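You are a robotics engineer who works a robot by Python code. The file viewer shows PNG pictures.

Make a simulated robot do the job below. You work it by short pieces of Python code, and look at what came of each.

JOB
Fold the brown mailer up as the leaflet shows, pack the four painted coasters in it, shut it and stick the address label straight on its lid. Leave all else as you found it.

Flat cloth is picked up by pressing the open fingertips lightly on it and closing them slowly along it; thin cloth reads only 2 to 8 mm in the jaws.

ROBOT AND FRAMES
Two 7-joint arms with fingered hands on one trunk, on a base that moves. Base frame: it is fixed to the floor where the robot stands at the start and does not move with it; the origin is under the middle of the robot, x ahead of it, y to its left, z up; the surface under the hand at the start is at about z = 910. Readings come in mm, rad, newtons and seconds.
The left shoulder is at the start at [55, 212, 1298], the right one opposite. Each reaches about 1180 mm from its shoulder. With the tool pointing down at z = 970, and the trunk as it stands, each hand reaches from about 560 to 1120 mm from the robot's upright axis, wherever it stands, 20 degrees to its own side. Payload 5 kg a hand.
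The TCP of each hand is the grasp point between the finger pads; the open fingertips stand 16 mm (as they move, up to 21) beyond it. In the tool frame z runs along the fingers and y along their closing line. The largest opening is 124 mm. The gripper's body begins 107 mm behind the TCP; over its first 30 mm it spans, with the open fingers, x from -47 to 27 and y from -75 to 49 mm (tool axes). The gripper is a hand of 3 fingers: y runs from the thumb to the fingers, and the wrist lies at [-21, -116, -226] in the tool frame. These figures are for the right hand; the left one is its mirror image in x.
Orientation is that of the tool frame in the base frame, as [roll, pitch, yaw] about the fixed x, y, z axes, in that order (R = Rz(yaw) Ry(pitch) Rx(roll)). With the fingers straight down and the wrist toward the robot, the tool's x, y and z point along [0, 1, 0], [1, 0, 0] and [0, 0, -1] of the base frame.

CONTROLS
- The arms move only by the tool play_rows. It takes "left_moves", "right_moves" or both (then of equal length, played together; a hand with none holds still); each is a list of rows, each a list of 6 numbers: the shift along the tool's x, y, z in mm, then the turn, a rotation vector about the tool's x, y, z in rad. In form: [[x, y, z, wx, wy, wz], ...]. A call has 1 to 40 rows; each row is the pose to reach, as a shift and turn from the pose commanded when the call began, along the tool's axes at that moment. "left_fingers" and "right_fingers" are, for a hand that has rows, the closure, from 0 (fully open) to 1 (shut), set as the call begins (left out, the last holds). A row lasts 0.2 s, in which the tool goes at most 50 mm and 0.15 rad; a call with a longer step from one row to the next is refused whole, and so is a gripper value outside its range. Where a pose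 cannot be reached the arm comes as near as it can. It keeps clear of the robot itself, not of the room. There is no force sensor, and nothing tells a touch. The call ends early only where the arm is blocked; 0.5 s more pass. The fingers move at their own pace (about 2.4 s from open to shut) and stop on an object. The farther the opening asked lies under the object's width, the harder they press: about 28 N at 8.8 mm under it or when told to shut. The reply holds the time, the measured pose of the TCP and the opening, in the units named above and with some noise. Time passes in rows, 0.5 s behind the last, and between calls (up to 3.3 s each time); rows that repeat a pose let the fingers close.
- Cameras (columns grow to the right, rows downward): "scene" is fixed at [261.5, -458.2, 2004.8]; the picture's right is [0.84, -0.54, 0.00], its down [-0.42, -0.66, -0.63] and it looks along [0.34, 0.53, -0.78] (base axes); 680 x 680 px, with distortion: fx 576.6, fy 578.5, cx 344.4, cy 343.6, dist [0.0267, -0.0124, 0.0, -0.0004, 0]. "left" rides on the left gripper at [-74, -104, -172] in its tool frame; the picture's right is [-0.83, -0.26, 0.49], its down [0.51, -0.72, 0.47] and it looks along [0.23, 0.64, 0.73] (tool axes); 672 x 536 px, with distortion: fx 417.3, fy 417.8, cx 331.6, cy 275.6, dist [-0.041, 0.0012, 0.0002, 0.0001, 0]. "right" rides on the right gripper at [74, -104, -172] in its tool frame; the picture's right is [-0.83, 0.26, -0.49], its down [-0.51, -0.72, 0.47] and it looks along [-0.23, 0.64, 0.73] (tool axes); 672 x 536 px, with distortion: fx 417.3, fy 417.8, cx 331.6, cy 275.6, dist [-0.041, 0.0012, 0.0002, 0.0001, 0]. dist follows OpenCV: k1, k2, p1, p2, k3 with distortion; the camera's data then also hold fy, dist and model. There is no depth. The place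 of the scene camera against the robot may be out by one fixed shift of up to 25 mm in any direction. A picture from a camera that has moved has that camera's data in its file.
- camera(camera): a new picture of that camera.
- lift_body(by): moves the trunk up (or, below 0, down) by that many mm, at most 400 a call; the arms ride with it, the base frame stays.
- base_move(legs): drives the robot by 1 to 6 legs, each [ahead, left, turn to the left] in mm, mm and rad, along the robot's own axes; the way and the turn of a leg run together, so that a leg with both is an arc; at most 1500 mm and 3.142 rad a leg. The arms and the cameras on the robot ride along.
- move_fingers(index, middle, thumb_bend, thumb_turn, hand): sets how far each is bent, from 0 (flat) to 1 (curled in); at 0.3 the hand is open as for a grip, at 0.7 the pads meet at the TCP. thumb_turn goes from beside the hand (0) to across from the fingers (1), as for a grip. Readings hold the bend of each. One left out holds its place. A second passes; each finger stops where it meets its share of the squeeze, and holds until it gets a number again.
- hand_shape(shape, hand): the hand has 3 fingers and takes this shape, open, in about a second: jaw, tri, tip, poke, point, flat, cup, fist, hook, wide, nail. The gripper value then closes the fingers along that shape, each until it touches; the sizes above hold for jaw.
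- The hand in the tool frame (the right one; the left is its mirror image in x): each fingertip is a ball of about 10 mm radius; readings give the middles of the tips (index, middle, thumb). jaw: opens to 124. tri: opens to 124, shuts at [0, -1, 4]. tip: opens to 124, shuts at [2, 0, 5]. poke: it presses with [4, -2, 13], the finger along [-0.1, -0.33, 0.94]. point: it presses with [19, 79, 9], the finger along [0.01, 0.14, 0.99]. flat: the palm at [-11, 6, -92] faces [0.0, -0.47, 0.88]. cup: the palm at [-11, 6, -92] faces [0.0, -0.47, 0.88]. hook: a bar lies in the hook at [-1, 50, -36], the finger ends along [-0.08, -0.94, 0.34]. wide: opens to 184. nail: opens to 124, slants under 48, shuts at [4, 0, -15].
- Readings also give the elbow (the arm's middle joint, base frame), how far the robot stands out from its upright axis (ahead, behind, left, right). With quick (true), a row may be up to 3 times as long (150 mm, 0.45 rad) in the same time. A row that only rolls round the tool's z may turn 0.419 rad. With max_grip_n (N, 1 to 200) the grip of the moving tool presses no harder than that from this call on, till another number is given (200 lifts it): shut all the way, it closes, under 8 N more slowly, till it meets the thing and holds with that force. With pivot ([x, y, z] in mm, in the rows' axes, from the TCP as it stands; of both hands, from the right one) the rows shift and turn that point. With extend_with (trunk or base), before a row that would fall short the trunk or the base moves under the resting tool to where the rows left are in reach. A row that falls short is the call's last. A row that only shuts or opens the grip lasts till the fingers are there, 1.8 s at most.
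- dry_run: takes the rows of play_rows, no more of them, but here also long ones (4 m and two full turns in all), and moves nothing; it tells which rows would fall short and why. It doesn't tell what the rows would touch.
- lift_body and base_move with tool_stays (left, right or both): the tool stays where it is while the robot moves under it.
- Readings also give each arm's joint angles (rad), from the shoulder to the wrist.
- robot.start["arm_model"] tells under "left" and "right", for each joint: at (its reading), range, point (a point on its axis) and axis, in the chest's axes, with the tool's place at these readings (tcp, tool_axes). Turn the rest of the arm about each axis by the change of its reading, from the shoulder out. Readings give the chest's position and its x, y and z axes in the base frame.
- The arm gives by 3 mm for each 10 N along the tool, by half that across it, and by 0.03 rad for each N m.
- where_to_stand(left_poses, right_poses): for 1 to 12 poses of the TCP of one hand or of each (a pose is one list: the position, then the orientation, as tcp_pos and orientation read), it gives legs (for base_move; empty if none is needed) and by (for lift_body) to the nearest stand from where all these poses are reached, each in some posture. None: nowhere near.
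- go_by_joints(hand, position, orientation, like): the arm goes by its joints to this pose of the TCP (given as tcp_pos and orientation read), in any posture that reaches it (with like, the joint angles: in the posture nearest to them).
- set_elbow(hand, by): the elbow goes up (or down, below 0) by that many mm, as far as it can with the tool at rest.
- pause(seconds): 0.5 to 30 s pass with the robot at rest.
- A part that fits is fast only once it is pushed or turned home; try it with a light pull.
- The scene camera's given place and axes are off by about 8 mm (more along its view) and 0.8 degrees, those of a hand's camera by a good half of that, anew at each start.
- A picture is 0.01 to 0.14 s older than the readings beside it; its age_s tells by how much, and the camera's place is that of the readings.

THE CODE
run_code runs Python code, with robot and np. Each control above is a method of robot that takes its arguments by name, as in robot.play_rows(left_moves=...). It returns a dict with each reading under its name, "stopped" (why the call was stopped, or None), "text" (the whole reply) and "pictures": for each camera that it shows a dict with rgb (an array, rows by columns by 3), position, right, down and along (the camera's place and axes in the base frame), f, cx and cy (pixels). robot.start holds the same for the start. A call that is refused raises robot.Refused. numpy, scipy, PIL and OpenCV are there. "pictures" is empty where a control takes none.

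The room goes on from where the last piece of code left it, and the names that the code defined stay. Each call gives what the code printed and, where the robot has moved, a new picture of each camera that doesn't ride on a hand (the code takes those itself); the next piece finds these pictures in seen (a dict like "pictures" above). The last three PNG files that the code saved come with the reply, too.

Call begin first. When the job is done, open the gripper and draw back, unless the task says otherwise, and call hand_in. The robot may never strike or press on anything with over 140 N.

Request:
begin()

```text
The code runs in /workdir/runs/start0.
time_s: 0.0
left_tcp_pos: [813.9, 137.6, 1113.7]
left_orientation: [-3.141, 0.0, 1.57]
left_gripper_width: 123.6
left_shape: jaw
left_bend: [0.3, 0.3, 0.3, 0.97]
left_fingertips: [[-9.3, 71.1, 3.6], [15.9, 71.5, 5.1], [-0.1, -72.0, 1.9]]
left_joint angles: [1.48, 0.579, -0.822, 1.745, 0.723, -1.646, 0.777]
left_elbow: [435.0, 451.6, 1134.3]
right_tcp_pos: [651.2, -330.0, 1094.0]
right_orientation: [-3.141, 0.001, 1.571]
right_gripper_width: 123.7
right_shape: jaw
right_bend: [0.3, 0.3, 0.3, 0.97]
right_fingertips: [[9.7, 71.5, 3.8], [-16.2, 72.8, 4.6], [-0.1, -72.0, 2.4]]
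right_joint angles: [1.108, 1.086, -0.508, 2.152, -2.192, 1.532, -2.4]
right_elbow: [237.7, -626.6, 1142.6]
trunk travel left (down, up): [-487.0, 76.0]
robot x, y, heading: [1.4, 0.2, -0.003]
stands out: [910.0, 260.0, 547.0, 723.0]
chest position: [35.7, 0.9, 1305.7]
chest axes: [[0.9312, 0.0, -0.3645], [0.0, 1.0, 0.0], [0.3645, 0.0, 0.9312]]
at 0 s; pictures: scene
```

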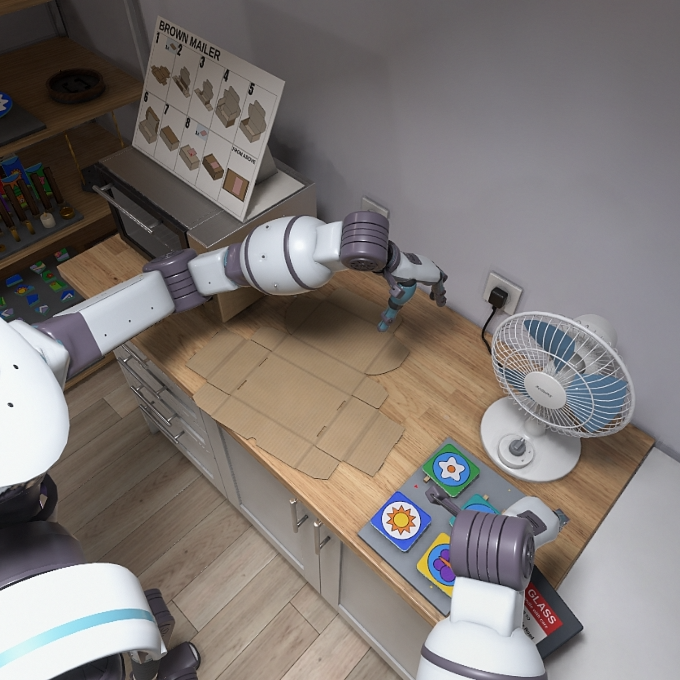

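```python
from PIL import Image
import json, time
def save(p,name,scale=1):
    im=Image.fromarray(p['rgb'])
    if scale!=1: im=im.resize((int(im.width*scale),int(im.height*scale)),Image.LANCZOS)
    im.save(name)
print(robot.start.keys())
print(robot.start['arm_model'])
for c in ['left','right']:
    r=robot.camera(camera=c)
    p=r['pictures'][c]
    print({k:v for k,v in p.items() if k!='rgb'})
    save(p,c+'.png',1.5)
s=robot.start['pictures']['scene']
print({k:v for k,v in s.items() if k!='rgb'})
Image.fromarray(s['rgb'][0:240,110:310]).resize((1000,1200),Image.LANCZOS).save('leaf.png')
print(r['text'])
```

```text
dict_keys(['stopped', 'text', 'time_s', 'left_tcp_pos', 'left_orientation', 'left_gripper_width', 'left_shape', 'left_bend', 'left_fingertips', 'left_joint angles', 'left_elbow', 'right_tcp_pos', 'right_orientation', 'right_gripper_width', 'right_shape', 'right_bend', 'right_fingertips', 'right_joint angles', 'right_elbow', 'trunk travel left (down, up)', 'robot x, y, heading', 'stands out', 'chest position', 'chest axes', 'pictures', 'arm_model'])
{'left': {'at': [1.47952, 0.57945, -0.82135, 1.74481, 0.72292, -1.6455, 0.77597], 'range': [[-1.15192, 2.96706], [-0.40143, 2.56563], [-2.56563, 2.56563], [0.03491, 2.51327], [-2.86234, 2.86234], [-2.00713, 2.00713], [-3.00197, 3.00197]], 'point': [[20.0, 127.9, 0.0], [20.0, 211.7, 0.0], [139.6, 290.3, -10.9], [435.2, 451.7, -13.4], [511.3, 368.6, 79.1], [604.5, 159.0, 272.9], [651.3, 159.0, 244.0]], 'axis': [[0.0, -1.0, 0.0], [0.0911, 0.0, 0.9958], [-0.8333, -0.5476, 0.0762], [0.3048, -0.57, -0.763], [-0.3101, 0.6981, -0.6454], [-0.3672, -0.7141, -0.596], [-0.8513, -0.0001, 0.5247]], 'slides': [False, False, False, False, False, False, False], 'tcp': [794.4, 137.6, 105.0], 'tool_axes': [[-0.0004, 1.0, -0.0004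], [0.9314, 0.0006, 0.3641], [0.3641, -0.0002, -0.9314]]}, 'right': {'at': [1.10863, 1.08594, -0.50859, 2.15251, -2.19144, 1.53275, -2.39896], 'range': [[-1.15192, 2.96706], [-0.40143, 2.56563], [-2.56563, 2.56563], [0.03491, 2.51327], [-2.86234, 2.86234], [-2.00713, 2.00713], [-3.00197, 3.00197]], 'point': [[20.0, -128.0, 0.0], [20.0, -211.7, 0.0], [79.9, -338.7, -29.8], [247.4, -626.9, -78.2], [334.3, -553.4, 12.9], [459.9, -350.5, 195.2], [506.8, -350.5, 166.4]], 'axis': [[0.0, -1.0, 0.0], [-0.4458, 0.0, -0.8951], [0.4172, -0.8848, -0.2078], [-0.4747, -0.4071, 0.7804], [0.4183, 0.6758, 0.6069], [-0.354, 0.7366, -0.5762], [0.8518, -0.0005, -0.5239]], 'slides': [False, False, False, False, False, False, False], 'tcp': [650.0, -329.3, 27.5], 'tool_axes': [[0.0003, 1.0, -0.0003], [0.931, -0.0002, 0.365], [0.365, -0.0004, -0.931]]}}
{'position': array([ 710.4,   62.2, 1284. ]), 'right': array([-0.2621, -0.8305, -0.4915]), 'down': array([-0.7218,  0.5068, -0.4714]), 'along': array([ 0.6405,  0.2312, -0.7323]), 'f': 417.3, 'cx': 331.6, 'cy': 275.6, 'fy': 417.8, 'dist': array([-0.041 ,  0.0012,  0.0002,  0.0001,  0.    ]), 'model': 'radial', 'age_s': 0.106}
{'position': array([ 546.4, -256.7, 1266.7]), 'right': array([ 0.2612, -0.8297,  0.4934]), 'down': array([-0.7216, -0.5074, -0.471 ]), 'along': array([ 0.6411, -0.233 , -0.7312]), 'f': 417.3, 'cx': 331.6, 'cy': 275.6, 'fy': 417.8, 'dist': array([-0.041 ,  0.0012,  0.0002,  0.0001,  0.    ]), 'model': 'radial', 'age_s': 0.095}
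{'position': array([ 261.5, -458.2, 2004.8]), 'right': array([ 0.8411, -0.5409,  0.    ]), 'down': array([-0.4221, -0.6565, -0.6252]), 'along': array([ 0.3382,  0.5259, -0.7805]), 'f': 576.6, 'cx': 344.4, 'cy': 343.6, 'fy': 578.5, 'dist': array([ 0.0267, -0.0124,  0.    , -0.0004,  0.    ]), 'model': 'radial', 'age_s': 0.114}
taken
at 0 s; pictures: left.png, right.png, leaf.png
```

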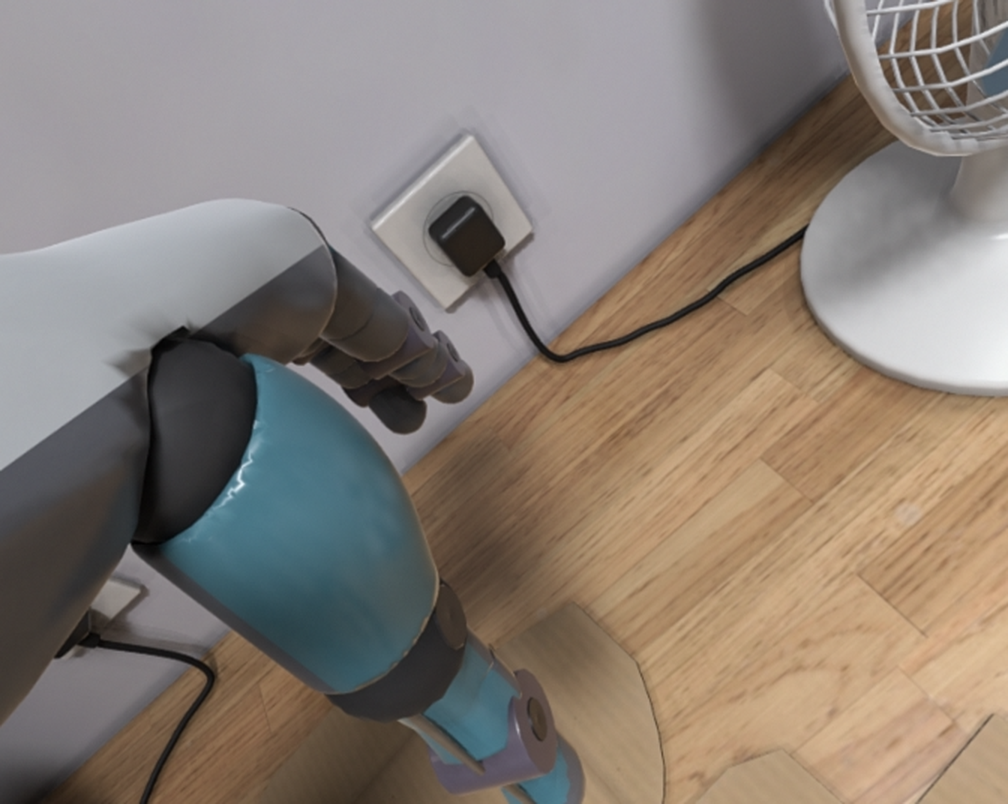

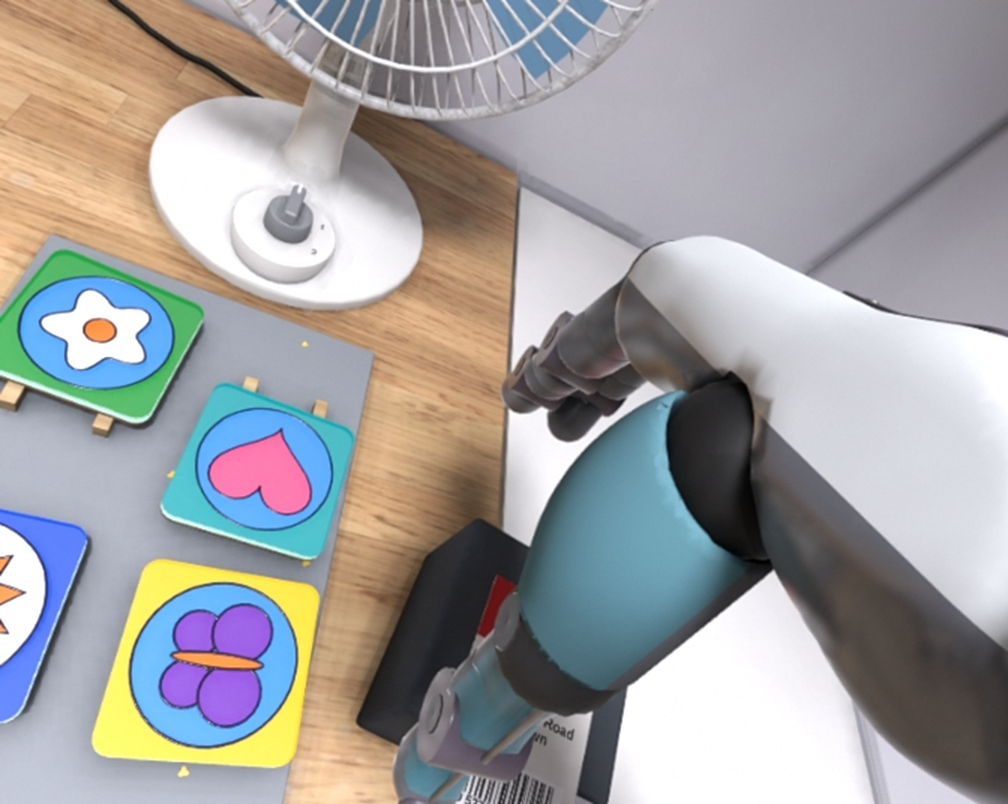

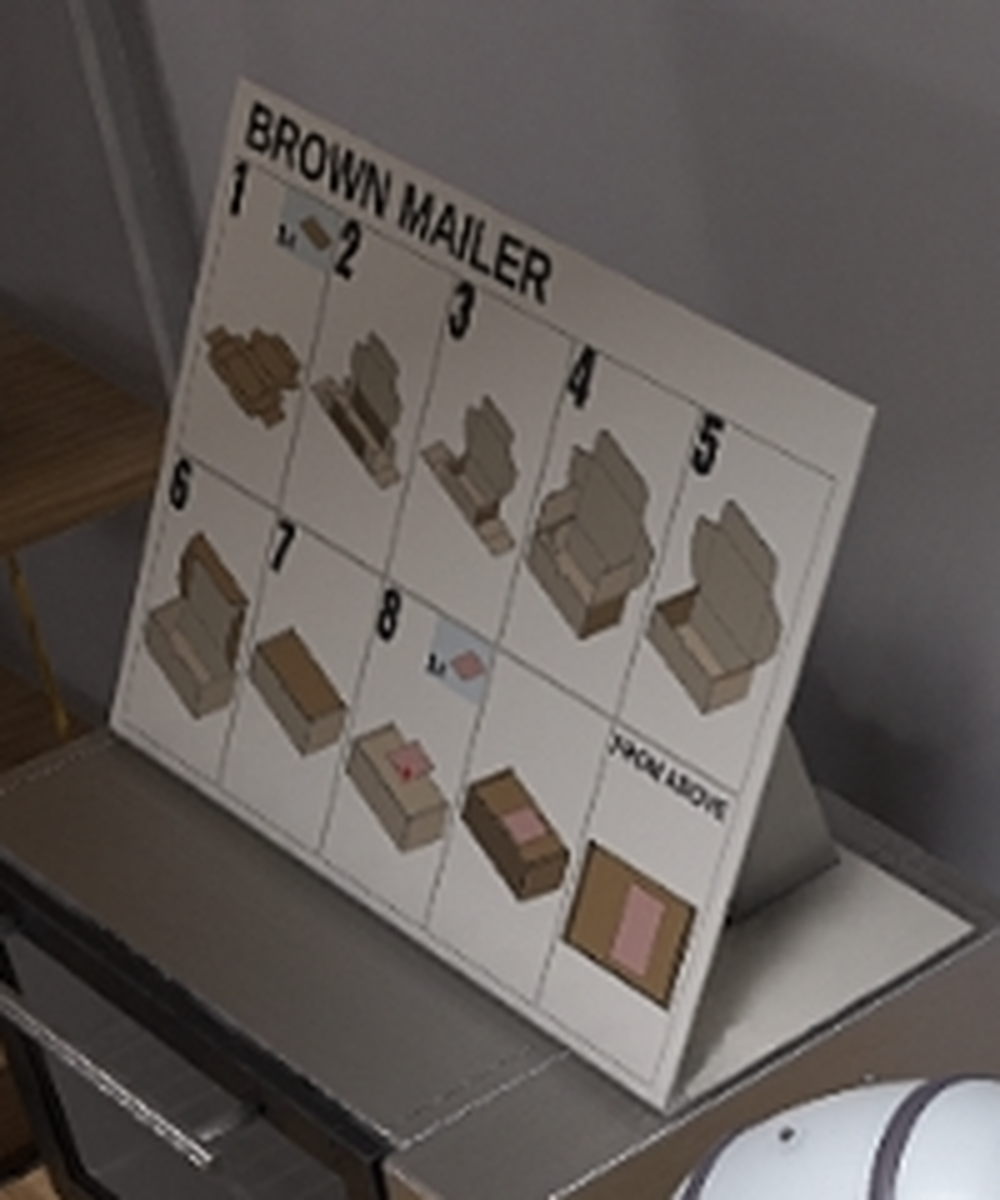

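```python
import cv2
from scipy.spatial.transform import Rotation as Rot, Slerp
np.set_printoptions(precision=3,suppress=True,linewidth=160)
def K_(p): return np.array([[p['f'],0,p['cx']],[0,p.get('fy',p['f']),p['cy']],[0,0,1.]])
def Rc_(p): return np.array([p['right'],p['down'],p['along']],float)
def ray(p,uv):
    uv=np.array(uv,float).reshape(-1,1,2)
    n=cv2.undistortPoints(uv,K_(p),np.array(p['dist'],float)).reshape(-1,2)
    d=np.c_[n,np.ones(len(n))]@Rc_(p)
    return d/np.linalg.norm(d,axis=1,keepdims=True)
def onz(p,uv,z):
    d=ray(p,uv); o=np.array(p['position'],float)
    t=(z-o[2])/d[:,2]
    return np.squeeze(o+d*t[:,None])
def proj(p,X):
    X=np.array(X,float).reshape(-1,3)
    c=(X-np.array(p['position']))@Rc_(p).T
    uv,_=cv2.projectPoints(c,np.zeros(3),np.zeros(3),K_(p),np.array(p['dist'],float))
    return np.squeeze(uv)
def tri(obs):
    A=np.zeros((3,3));b=np.zeros(3)
    for p,uv in obs:
        d=ray(p,uv)[0];o=np.array(p['position'],float)
        M=np.eye(3)-np.outer(d,d);A+=M;b+=M@o
    X=np.linalg.solve(A,b)
    return X,[np.linalg.norm(np.cross(ray(p,uv)[0],X-p['position'])) for p,uv in obs]
def ortho(p,x0,x1,y0,y1,z,s=2,grid=50,name=None):
    # top view: up = +x, left=+y
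    xs=np.arange(x1,x0,-1/s); ys=np.arange(y1,y0,-1/s)
    Y,X=np.meshgrid(ys,xs)
    P=np.stack([X,Y,np.full_like(X,z)],-1).reshape(-1,3)
    c=(P-np.array(p['position']))@Rc_(p).T
    n=c[:,:2]/np.maximum(c[:,2:],1e-3); r2=(n**2).sum(1,keepdims=True); k=p['dist']
    m=n*(1+k[0]*r2+k[1]*r2**2)
    m[:,0]+=2*k[2]*n[:,0]*n[:,1]+k[3]*(r2[:,0]+2*n[:,0]**2)
    m[:,1]+=2*k[3]*n[:,0]*n[:,1]+k[2]*(r2[:,0]+2*n[:,1]**2)
    m[r2[:,0]>2.0]=-10
    u=(m[:,0]*p['f']+p['cx']).reshape(X.shape).astype(np.float32); v=(m[:,1]*p.get('fy',p['f'])+p['cy']).reshape(X.shape).astype(np.float32)
    im=cv2.remap(np.ascontiguousarray(p['rgb']),u,v,cv2.INTER_CUBIC)
    if grid:
        for x in np.arange(np.ceil(x0/grid)*grid,x1,grid):
            for y in np.arange(np.ceil(y0/grid)*grid,y1,grid):
                cv2.drawMarker(im,(int(round((y1-y)*s)),int(round((x1-x)*s))),(255,0,0),cv2.MARKER_CROSS,7,1)
            cv2.putText(im,str(int(x)),(2,int((x1-x)*s)+4),0,0.45,(255,255,0),1)
        for y in np.arange(np.ceil(y0/grid)*grid,y1,grid):
            cv2.putText(im,str(int(y)),(int((y1-y)*s)-12,14),0,0.45,(255,255,0),1)
    if name: Image.fromarray(im).save(name)
    return im
S0=robot.start['pictures']['scene']
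ortho(S0,400,1200,-650,650,910,s=1.2,name='o.png');
print(onz(S0,[[245,221],[132,145]],1130))
```

```text
[[ 643.113  564.375 1130.   ]
 [ 530.445 1003.716 1130.   ]]
at 0 s; pictures: o.png
```

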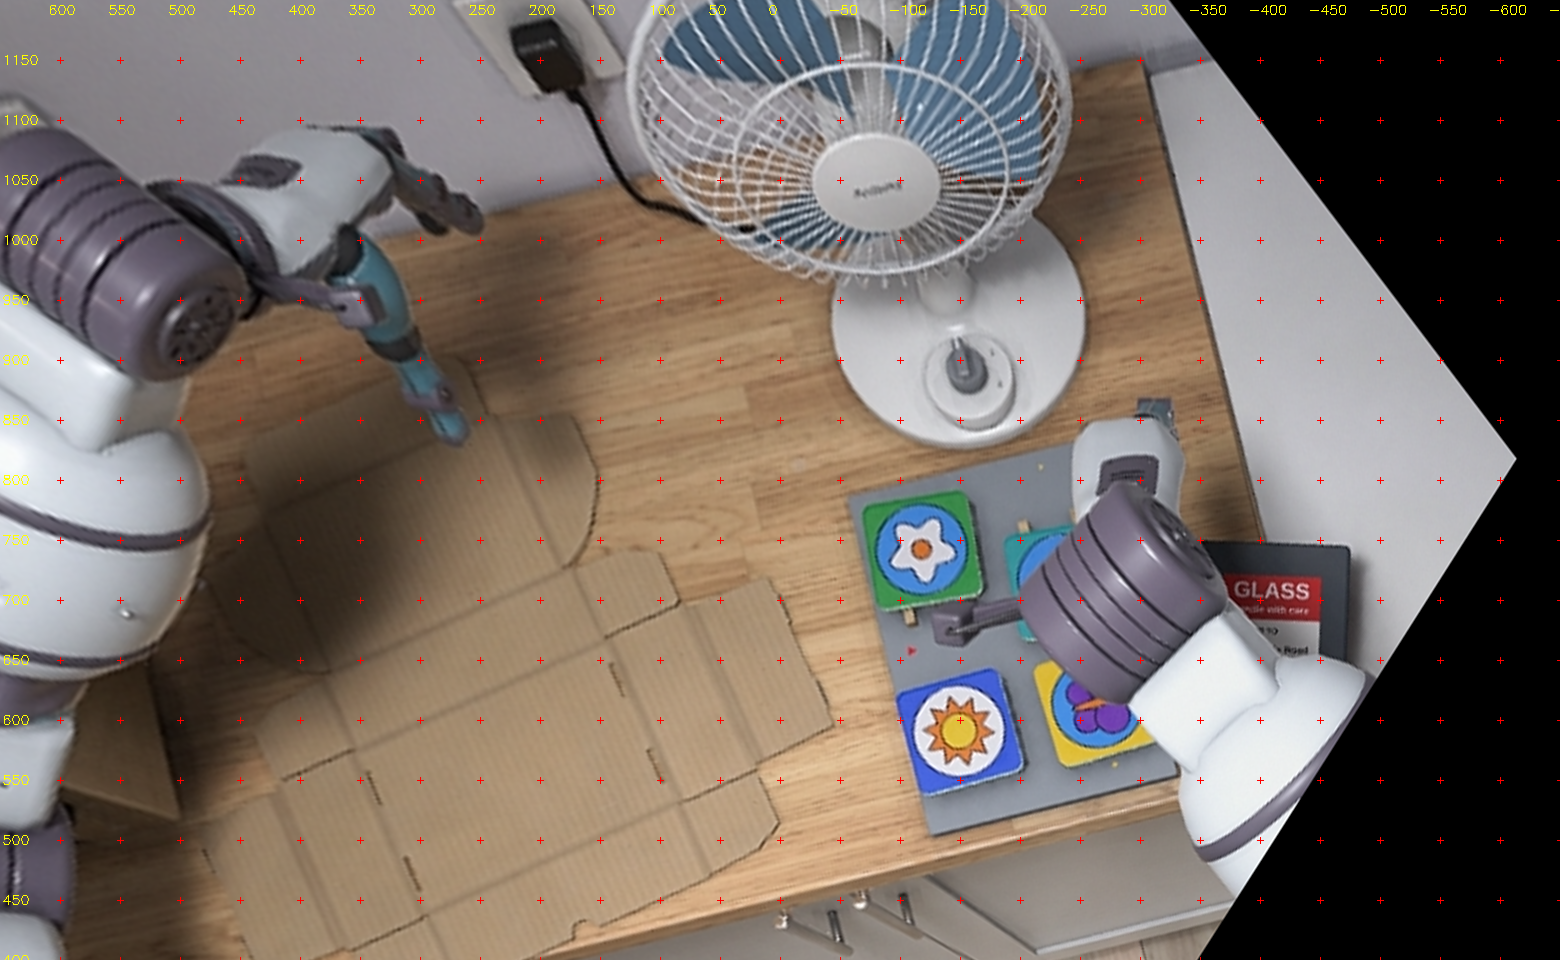

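```python
def Rrpy(o): return Rot.from_euler('xyz',o).as_matrix()
def rpy(R): return Rot.from_matrix(R).as_euler('xyz')
def Rz(a): return Rot.from_euler('z',a,degrees=True).as_matrix()
def Rax(ax,a): 
    ax=np.array(ax,float); return Rot.from_rotvec(ax/np.linalg.norm(ax)*np.radians(a)).as_matrix()
def unit(v): v=np.array(v,float); return v/np.linalg.norm(v)
LAST=dict(robot.start); CMD={}
def meas(h,r=None):
    r=r or LAST
    return np.array(r[h+'_tcp_pos'],float),Rrpy(r[h+'_orientation'])
def upd(r):
    for k,v in r.items():
        if k!='pictures': LAST[k]=v
    return r
def sync(*hs):
    for h in hs or ('left','right'): CMD[h]=meas(h)
sync()
def interp(start,wps,n_list):
    out=[];p0,R0=start
    for (p1,R1),n in zip(wps,n_list):
        rv=Rot.from_matrix(R0.T@R1).as_rotvec()
        for i in range(1,n+1):
            t=i/n; out.append((p0+(np.array(p1)-p0)*t,R0@Rot.from_rotvec(rv*t).as_matrix()))
        p0,R0=np.array(p1,float),R1
    return out
def nsteps(start,wps,mm,rad):
    ns=[];p0,R0=start
    for p1,R1 in wps:
        ns.append(max(1,int(np.ceil(np.linalg.norm(np.array(p1)-p0)/mm-1e-6)),int(np.ceil(Rot.from_matrix(R0.T@R1).magnitude()/rad-1e-6))))
        p0,R0=np.array(p1,float),R1
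    return ns
def torows(start,poses):
    p0,R0=start
    return [[float(x) for x in np.r_[R0.T@(p-p0),Rot.from_matrix(R0.T@R).as_rotvec()]] for p,R in poses]
def status(hs=('left','right')):
    for h in hs:
        p,R=meas(h); e=p-CMD[h][0]; er=Rot.from_matrix(R@CMD[h][1].T).as_rotvec()
        print(h,'pos',p,'err',e.round(1),'rot',er.round(3),'w',LAST[h+'_gripper_width'],'elb',LAST[h+'_elbow'],'q',np.round(LAST[h+'_joint angles'],2))
def move(left=None,right=None,mm=30,rad=0.1,lf=None,rf=None,quiet=False,**kw):
    W={h:(w if isinstance(w,list) else [w]) for h,w in (('left',left),('right',right)) if w is not None}
    NS={h:nsteps(CMD[h],W[h],mm,rad) for h in W}
    if len(W)==2:
        assert len(W['left'])==len(W['right'])
        n=[max(a,b) for a,b in zip(NS['left'],NS['right'])]; NS={h:n for h in W}
    P={h:interp(CMD[h],W[h],NS[h]) for h in W}
    N=len(next(iter(P.values())))
    for i in range(0,N,40):
        a=dict(kw)
        for h in W: a[h+'_moves']=torows(CMD[h],P[h][i:i+40])
        if i==0:
            if lf is not None: a['left_fingers']=lf
            if rf is not None: a['right_fingers']=rf
        r=upd(robot.play_rows(**a))
        if r['stopped']:
            print('STOPPED',r['stopped']); print(r['text'][:600])
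            for h in W: print(h,'target',P[h][min(N,i+40)-1][0])
            sync(*W); status(W); raise RuntimeError('stopped')
        for h in W: CMD[h]=P[h][min(N,i+40)-1]
    if not quiet: status(W)
    return r
def dry(h,wps):
    wps=wps if isinstance(wps,list) else [wps]
    ns=nsteps(CMD[h],wps,100,0.4)
    P=interp(CMD[h],wps,ns)
    if len(P)>40: P=wps
    r=robot.dry_run(**{h+'_moves':torows(CMD[h],P)})
    print(len(P),r['text'][:700]); return r
CAM={'left':(np.array([-74,-104,-172.]),np.array([[-0.83,-0.26,0.49],[0.51,-0.72,0.47],[0.23,0.64,0.73]])),
     'right':(np.array([74,-104,-172.]),np.array([[-0.83,0.26,-0.49],[-0.51,-0.72,0.47],[-0.23,0.64,0.73]]))}
PICS={}
def snap(c,name=None,scale=1.5):
    r=upd(robot.camera(camera=c)); p=r['pictures'][c]
    p['tcp']={h:meas(h) for h in ('left','right')}
    p['tips']={h:np.array(LAST[h+'_fingertips']) for h in ('left','right')}
    if name: PICS[name]=p; save(p,name+'.png',scale)
    return p
for h in ('left','right'):
    p=snap(h); t,R=meas(h); CAM[h]=(R.T@(p['position']-t),Rc_(p)@R); print(CAM[h])
def Rdown(yaw): # tool y direction at yaw deg, z down
    return Rz(yaw)@np.array([[0,1,0],[1,0,0],[0,0,-1.]]).T
def lookpose(h,cpos,target,uv,R0):
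    # smallest turn from R0 that puts target at pixel uv
    cp,cR=CAM[h]
    dt=unit(np.array([(uv[0]-331.6)/417.3,(uv[1]-275.6)/417.8,1])@cR)
    a=R0@dt; b=unit(np.array(target,float)-cpos)
    ax=np.cross(a,b); R=Rot.from_rotvec(unit(ax)*np.arccos(np.clip(a@b,-1,1))).as_matrix()@R0
    return np.array(cpos,float)-R@cp,R
T=lookpose('left',np.array([270,640,1400.]),[640,790,1270],(480,230),Rdown(50))
print(T, rpy(T[1]))
print('wrist',T[0]+T[1]@[21,-116,-226])
dry('left',[(np.array([700,200,1300.]),CMD['left'][1]),T]);
```

```text
(array([ -75.482, -103.541, -170.239]), array([[-0.831, -0.261,  0.492],
       [ 0.506, -0.722,  0.472],
       [ 0.232,  0.641,  0.732]]))
(array([  73.149, -104.887, -172.711]), array([[-0.83 ,  0.261, -0.493],
       [-0.507, -0.721,  0.472],
       [-0.232,  0.641,  0.731]]))
(array([ 390.271,  781.674, 1295.775]), array([[-0.545,  0.607,  0.579],
       [ 0.792,  0.6  ,  0.116],
       [-0.276,  0.522, -0.807]])) [2.568 0.28  2.173]
wrist [ 177.61   702.43  1411.829]
10 every row is in reach
left fingertips at the last pose, as now bent (base frame): [[440.0, 817.0, 1332.0], [427.0, 837.0, 1324.0], [348.0, 738.0, 1257.0]]
at 0 s; pictures: scene
```

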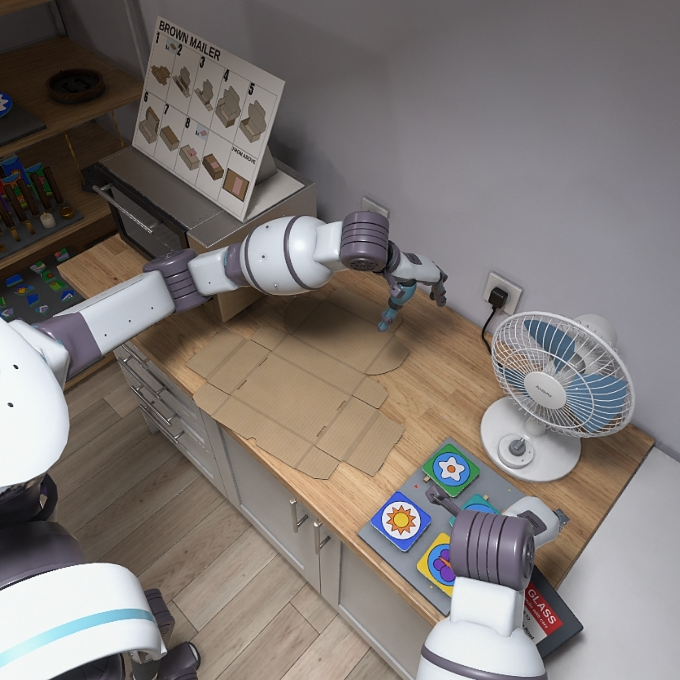

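```python
move(left=(CMD['left'][0]+[0,0,150],CMD['left'][1]),right=(CMD['right'][0]+[-30,-30,150],CMD['right'][1]))
r=upd(robot.base_move(legs=[[-200,0,0]])); print(r['text']); sync()
```

```text
left pos [ 814.7  137.2 1265.7] err [ 0.8 -0.4  2. ] rot [0. 0. 0.] w 123.6 elb [475.4, 427.2, 1215.3] q [ 1.7   0.52 -0.76  1.66  0.82 -1.82  0.73]
right pos [ 620.9 -358.1 1243.4] err [-0.3  1.9 -0.6] rot [0. 0. 0.] w 123.5 elb [264.9, -636.4, 1199.3] q [ 1.36  1.11 -0.42  2.13 -1.96  1.76 -2.45]
time_s: 4.1
left_tcp_pos: [620.2, 136.2, 1263.9]
left_orientation: [-3.141, 0.0, 1.57]
left_gripper_width: 123.8
left_shape: jaw
left_bend: [0.3, 0.3, 0.3, 0.97]
left_fingertips: [[-9.3, 71.1, 3.6], [15.9, 71.5, 5.1], [-0.1, -72.0, 1.9]]
left_joint angles: [1.695, 0.518, -0.761, 1.663, 0.822, -1.82, 0.726]
left_elbow: [282.4, 429.2, 1216.3]
right_tcp_pos: [428.2, -358.7, 1244.1]
right_orientation: [-3.141, 0.001, 1.571]
right_gripper_width: 123.5
right_shape: jaw
right_bend: [0.3, 0.3, 0.3, 0.97]
right_fingertips: [[9.7, 71.5, 3.8], [-16.2, 72.8, 4.6], [-0.1, -72.0, 2.4]]
right_joint angles: [1.363, 1.11, -0.424, 2.129, -1.967, 1.758, -2.447]
right_elbow: [70.8, -633.3, 1202.2]
trunk travel left (down, up): [-486.0, 77.0]
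robot x, y, heading: [-197.3, 1.6, -0.0]
stands out: [910.0, 260.0, 523.0, 730.0]
chest position: [-155.2, -0.0, 1305.0]
chest axes: [[0.9301, 0.0, -0.3673], [0.0, 1.0, 0.0], [0.3673, 0.0, 0.9301]]
at 4 s; pictures: scene
```

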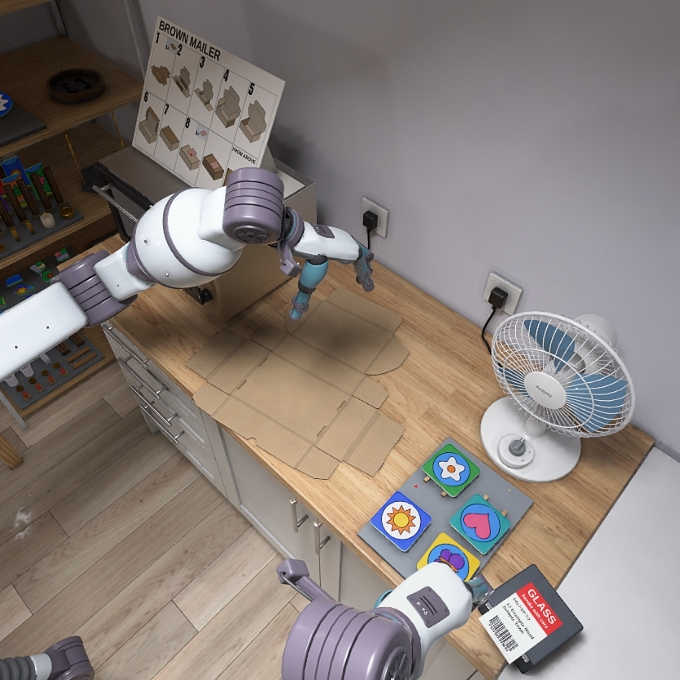

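```python
T=lookpose('left',np.array([260,600,1400.]),[640,790,1270],(480,230),Rdown(50))
W=[(np.array([450,300,1330.]),Rdown(15)),(np.array([380,560,1330.]),T[1]),T]
dry('left',W)
move(left=W[:2])
snap('left','l1');
```

```text
8 every row is in reach
left fingertips at the last pose, as now bent (base frame): [[418.0, 792.0, 1341.0], [403.0, 812.0, 1335.0], [330.0, 711.0, 1262.0]]
left pos [ 381.   560.8 1329.9] err [ 1.   0.8 -0.1] rot [-0.    -0.001  0.003] w 123.8 elb [-188.8, 688.5, 1328.0] q [ 1.76  1.75 -1.02  2.34  0.68 -1.32  1.48]
at 8 s; pictures: scene, l1.png
```

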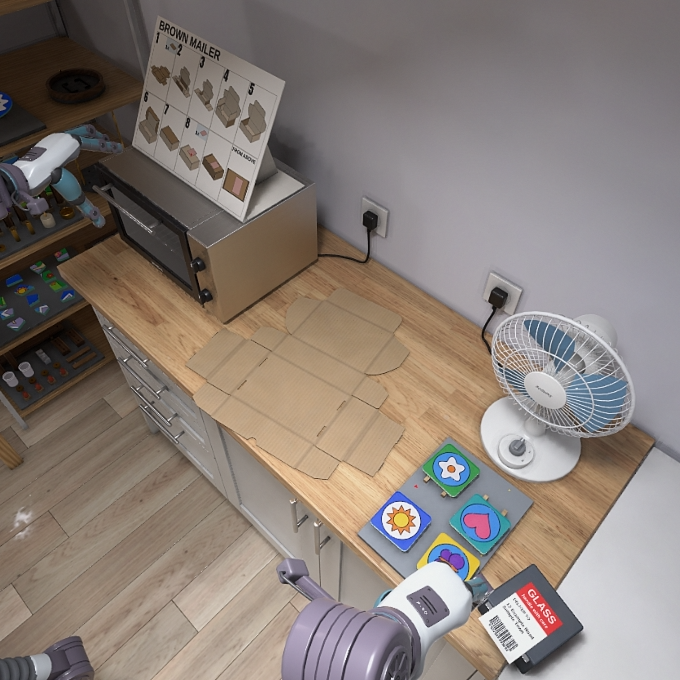

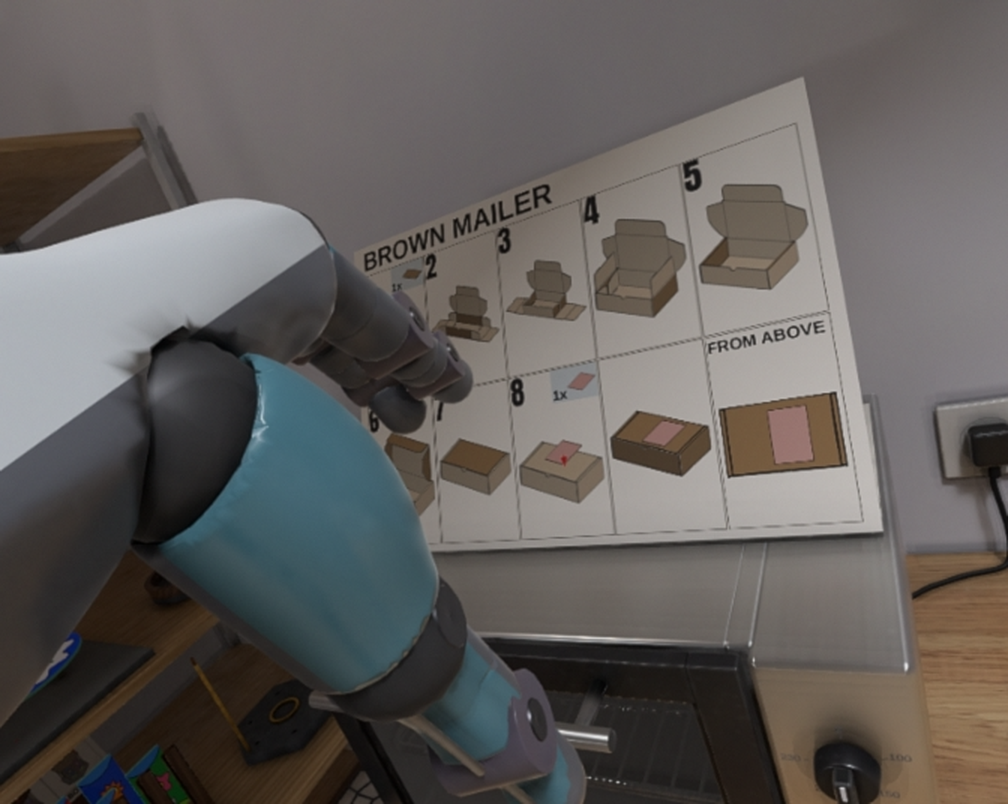

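```python
S1=seen['scene']; p=PICS['l1']
for a,b in [((803,78),(285,82)),((883,533),(243.5,222)),((355,252),(158,15.5))]:
    print(tri([(p,np.array(a)/1.5),(S1,b)]))
T=lookpose('left',np.array([270,720,1380.]),[610,830,1270],(490,230),CMD['left'][1])
print(T[0],T[0]+T[1]@[0,72,0])
dry('left',T);
```

```text
(array([ 766.173,  546.19 , 1436.997]), [np.float64(3.726832016071348), np.float64(3.7268320160708677)])
(array([ 619.419,  511.016, 1174.963]), [np.float64(0.33334265853847617), np.float64(0.3333426585386502)])
(array([ 664.211,  959.124, 1439.015]), [np.float64(4.6466397364163505), np.float64(4.646639736416521)])
[ 399.449  856.687 1280.204] [ 444.792  896.766 1319.213]
4 every row is in reach
left fingertips at the last pose, as now bent (base frame): [[450.0, 890.0, 1318.0], [439.0, 911.0, 1311.0], [354.0, 818.0, 1240.0]]
at 8 s; pictures: scene
```

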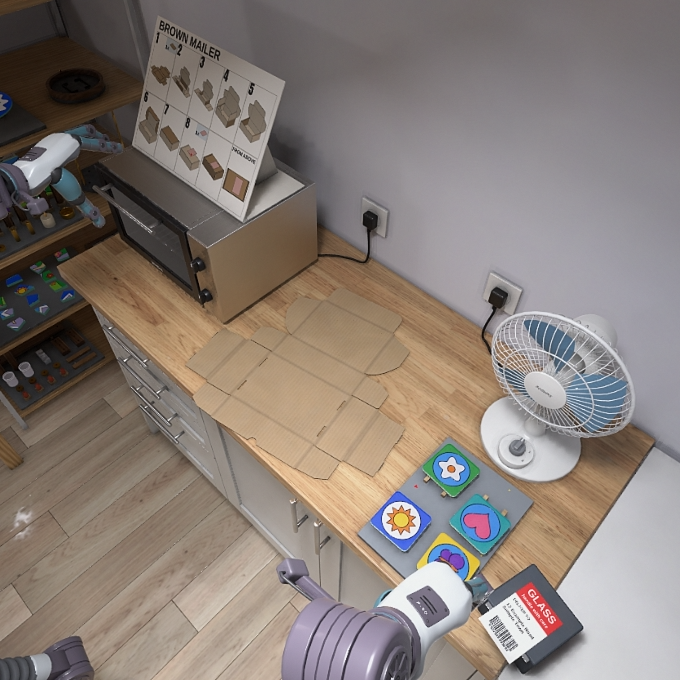

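```python
move(left=T)
p=snap('left','l2');
```

```text
left pos [ 397.8  859.  1278. ] err [-1.6  2.3 -2.2] rot [0.    0.005 0.   ] w 123.8 elb [-248.1, 675.7, 1352.4] q [ 1.59  1.89 -1.15  1.68  1.1  -0.48  0.91]
at 11 s; pictures: scene, l2.png
```

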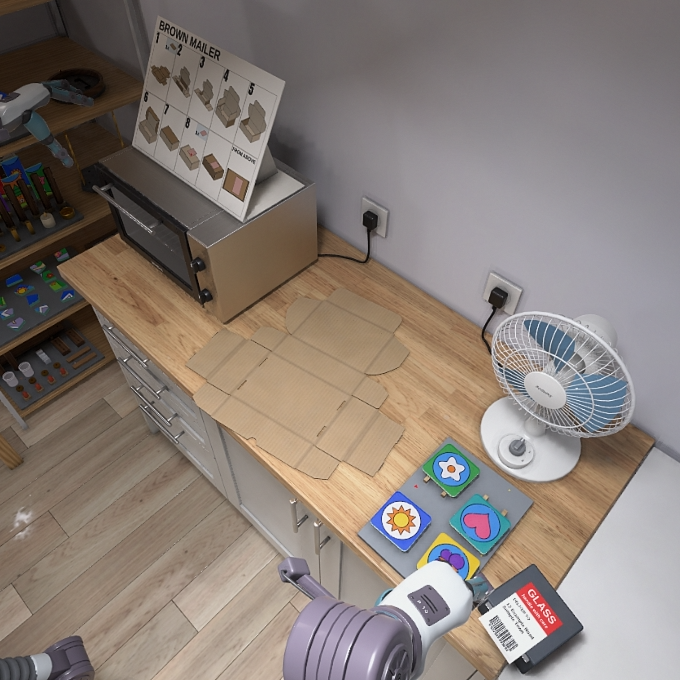

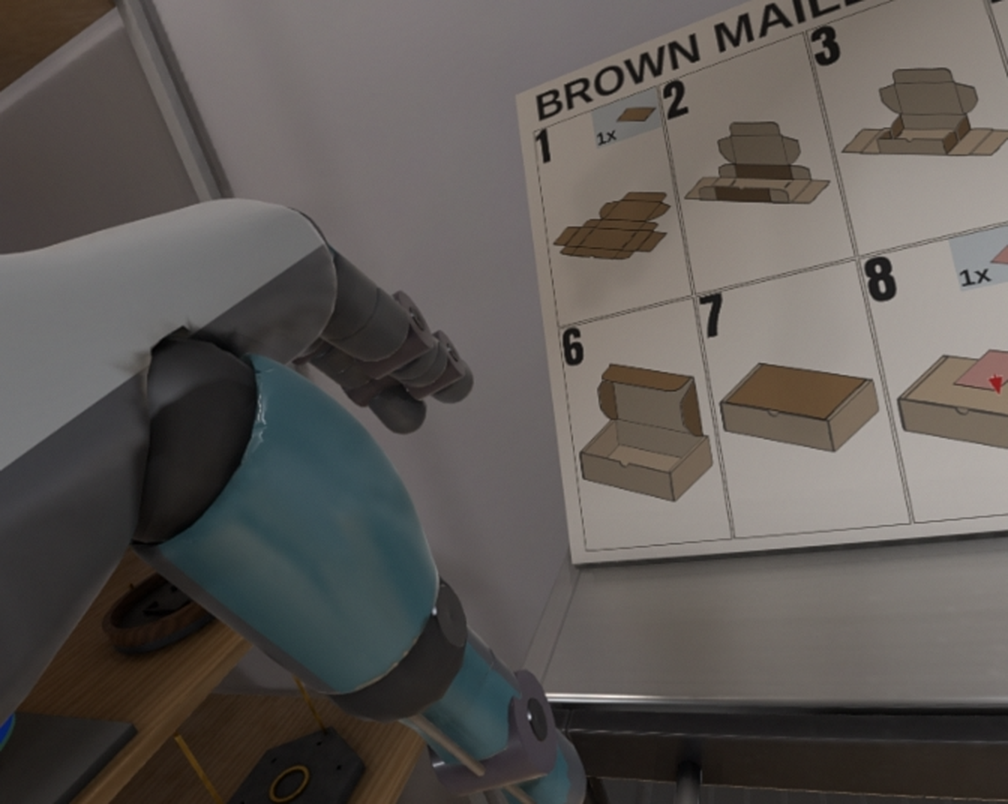

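```python
def crop(p,box,name,s=4,gain=1.0,grid=0):
    x0,y0,x1,y1=box
    im=np.clip(p['rgb'].astype(float)*gain,0,255).astype(np.uint8)
    M=np.array([[s,0,-x0*s],[0,s,-y0*s]],float)
    o=cv2.warpAffine(im,M,(int((x1-x0)*s),int((y1-y0)*s)),flags=cv2.INTER_CUBIC)
    if name: Image.fromarray(o).save(name)
    return o
crop(PICS['l2'],(350,20,672,190),'a.png',4.5,1.5)
crop(PICS['l2'],(370,210,672,350),'b.png',4.5,1.5)
crop(PICS['l1'],(380,100,580,330),'c.png',5,1.4);
```

```text
at 11 s; pictures: a.png, b.png, c.png
```

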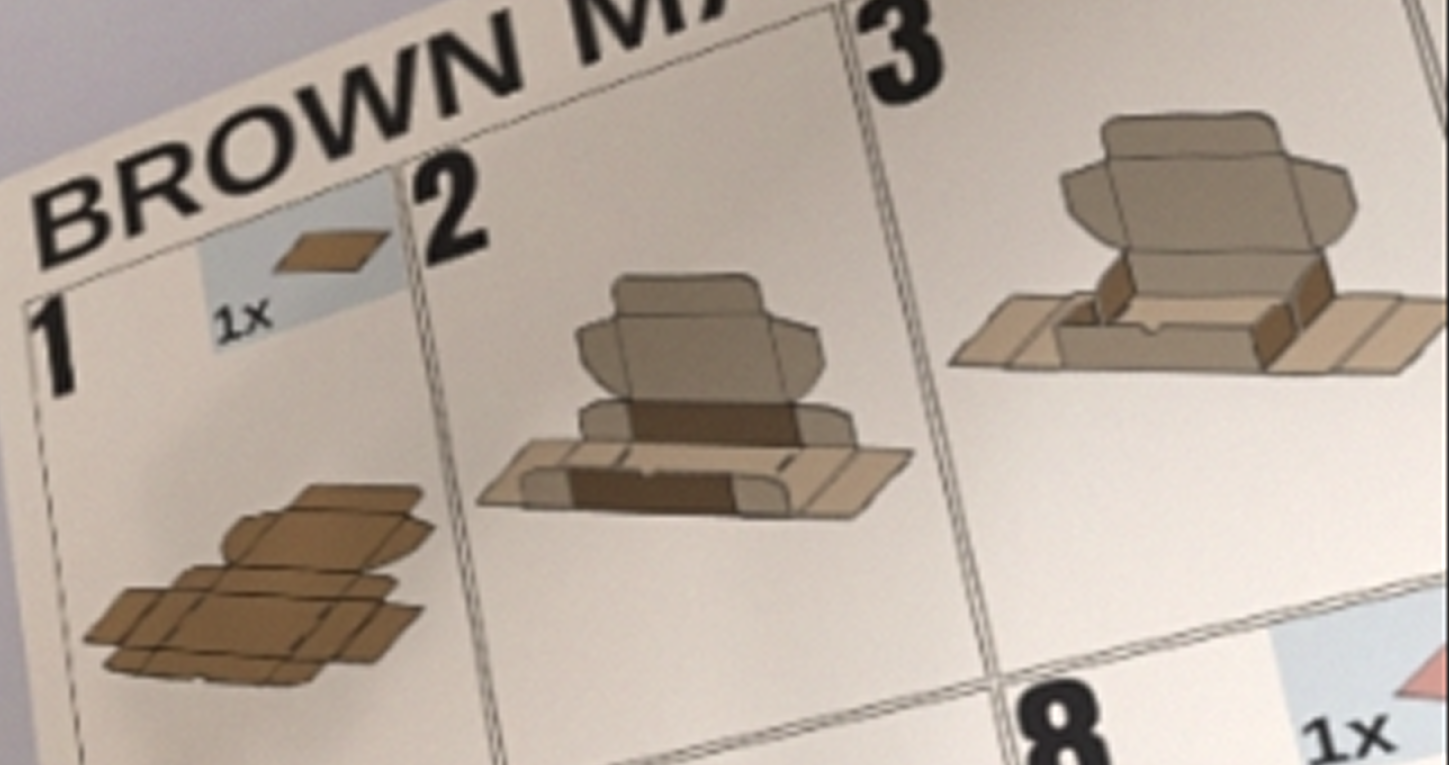

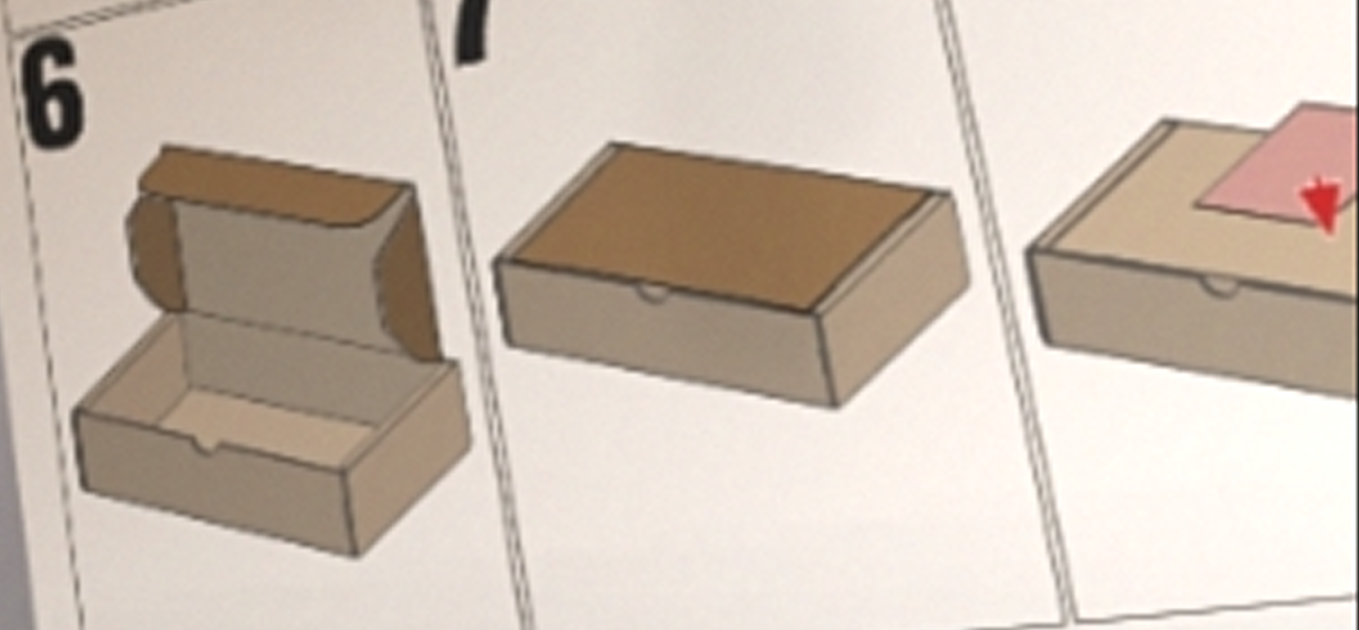

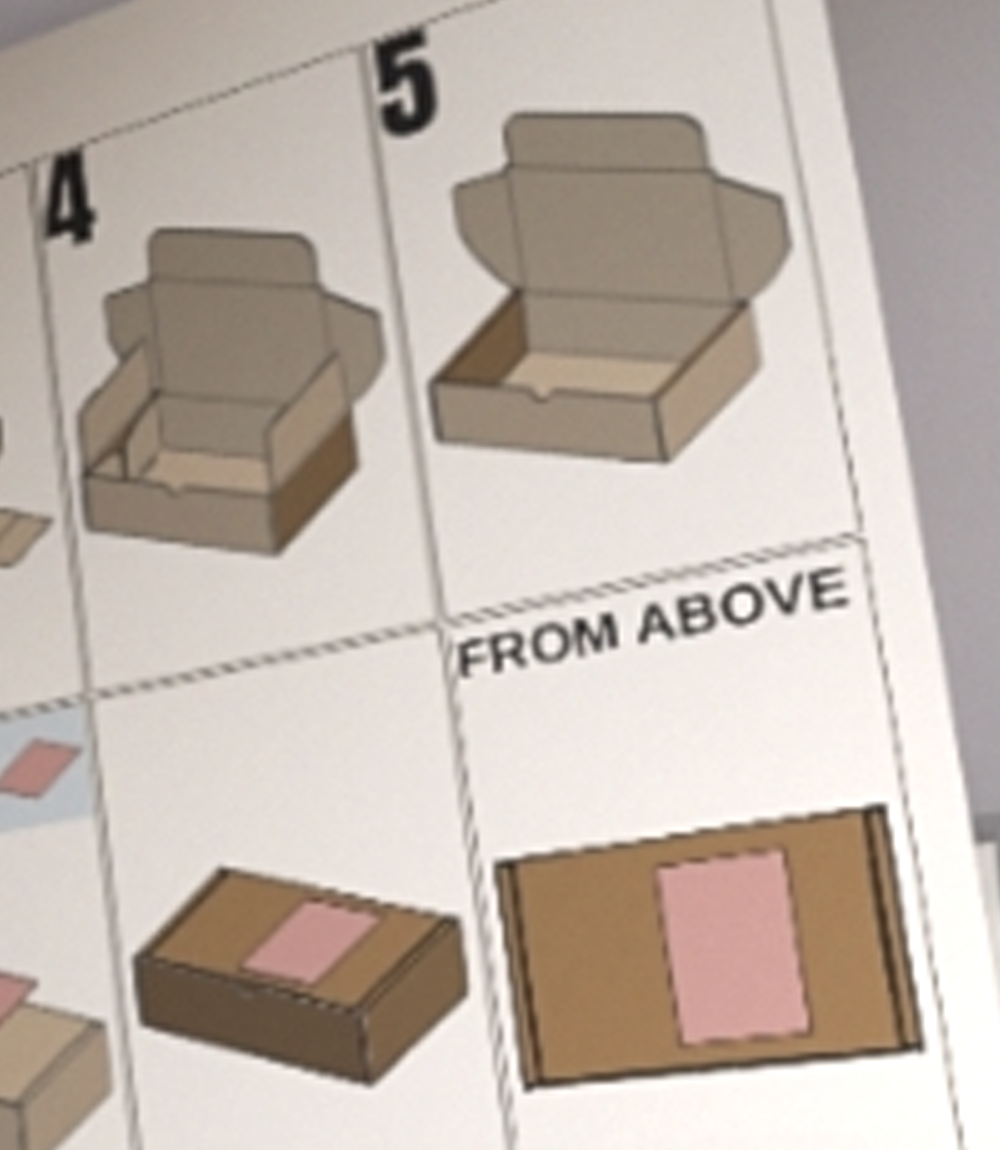

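```python
move(left=[(np.array([380,560,1330.]),Rdown(30)),(np.array([470,250,1250.]),Rdown(0))])
r=upd(robot.base_move(legs=[[0,-40,np.radians(20)]])); print(r['text']); sync()
ortho(seen['scene'],300,950,-100,550,912,s=2,name='o.png');
```

```text
left pos [ 469.2  250.6 1250.5] err [-0.8  0.6  0.5] rot [-0.005  0.003  0.002] w 123.8 elb [153.4, 591.0, 1240.3] q [ 1.67  0.96 -0.8   2.08  1.13 -1.76  0.89]
time_s: 17.6
left_tcp_pos: [352.1, 423.0, 1249.2]
left_orientation: [-3.141, 0.004, 1.921]
left_gripper_width: 123.8
left_shape: jaw
left_bend: [0.3, 0.3, 0.3, 0.97]
left_fingertips: [[-9.3, 71.1, 3.6], [16.2, 72.0, 5.5], [-0.1, -72.0, 1.9]]
left_joint angles: [1.674, 0.965, -0.799, 2.084, 1.134, -1.754, 0.887]
left_elbow: [-65.9, 637.8, 1242.3]
right_tcp_pos: [520.2, -164.5, 1244.8]
right_orientation: [3.141, 0.001, 1.918]
right_gripper_width: 123.5
right_shape: jaw
right_bend: [0.3, 0.3, 0.3, 0.97]
right_fingertips: [[9.7, 71.5, 3.8], [-16.2, 72.8, 4.6], [-0.1, -72.0, 2.4]]
right_joint angles: [1.368, 1.108, -0.424, 2.128, -1.965, 1.761, -2.447]
right_elbow: [278.8, -544.4, 1198.3]
trunk travel left (down, up): [-485.0, 78.0]
robot x, y, heading: [-184.2, -39.7, 0.345]
stands out: [759.0, 260.0, 684.0, 730.0]
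chest position: [-152.0, -26.5, 1304.4]
chest axes: [[0.8739, 0.3169, -0.3685], [-0.3407, 0.9402, 0.0004], [0.3466, 0.1252, 0.9296]]
at 18 s; pictures: scene, o.png
```

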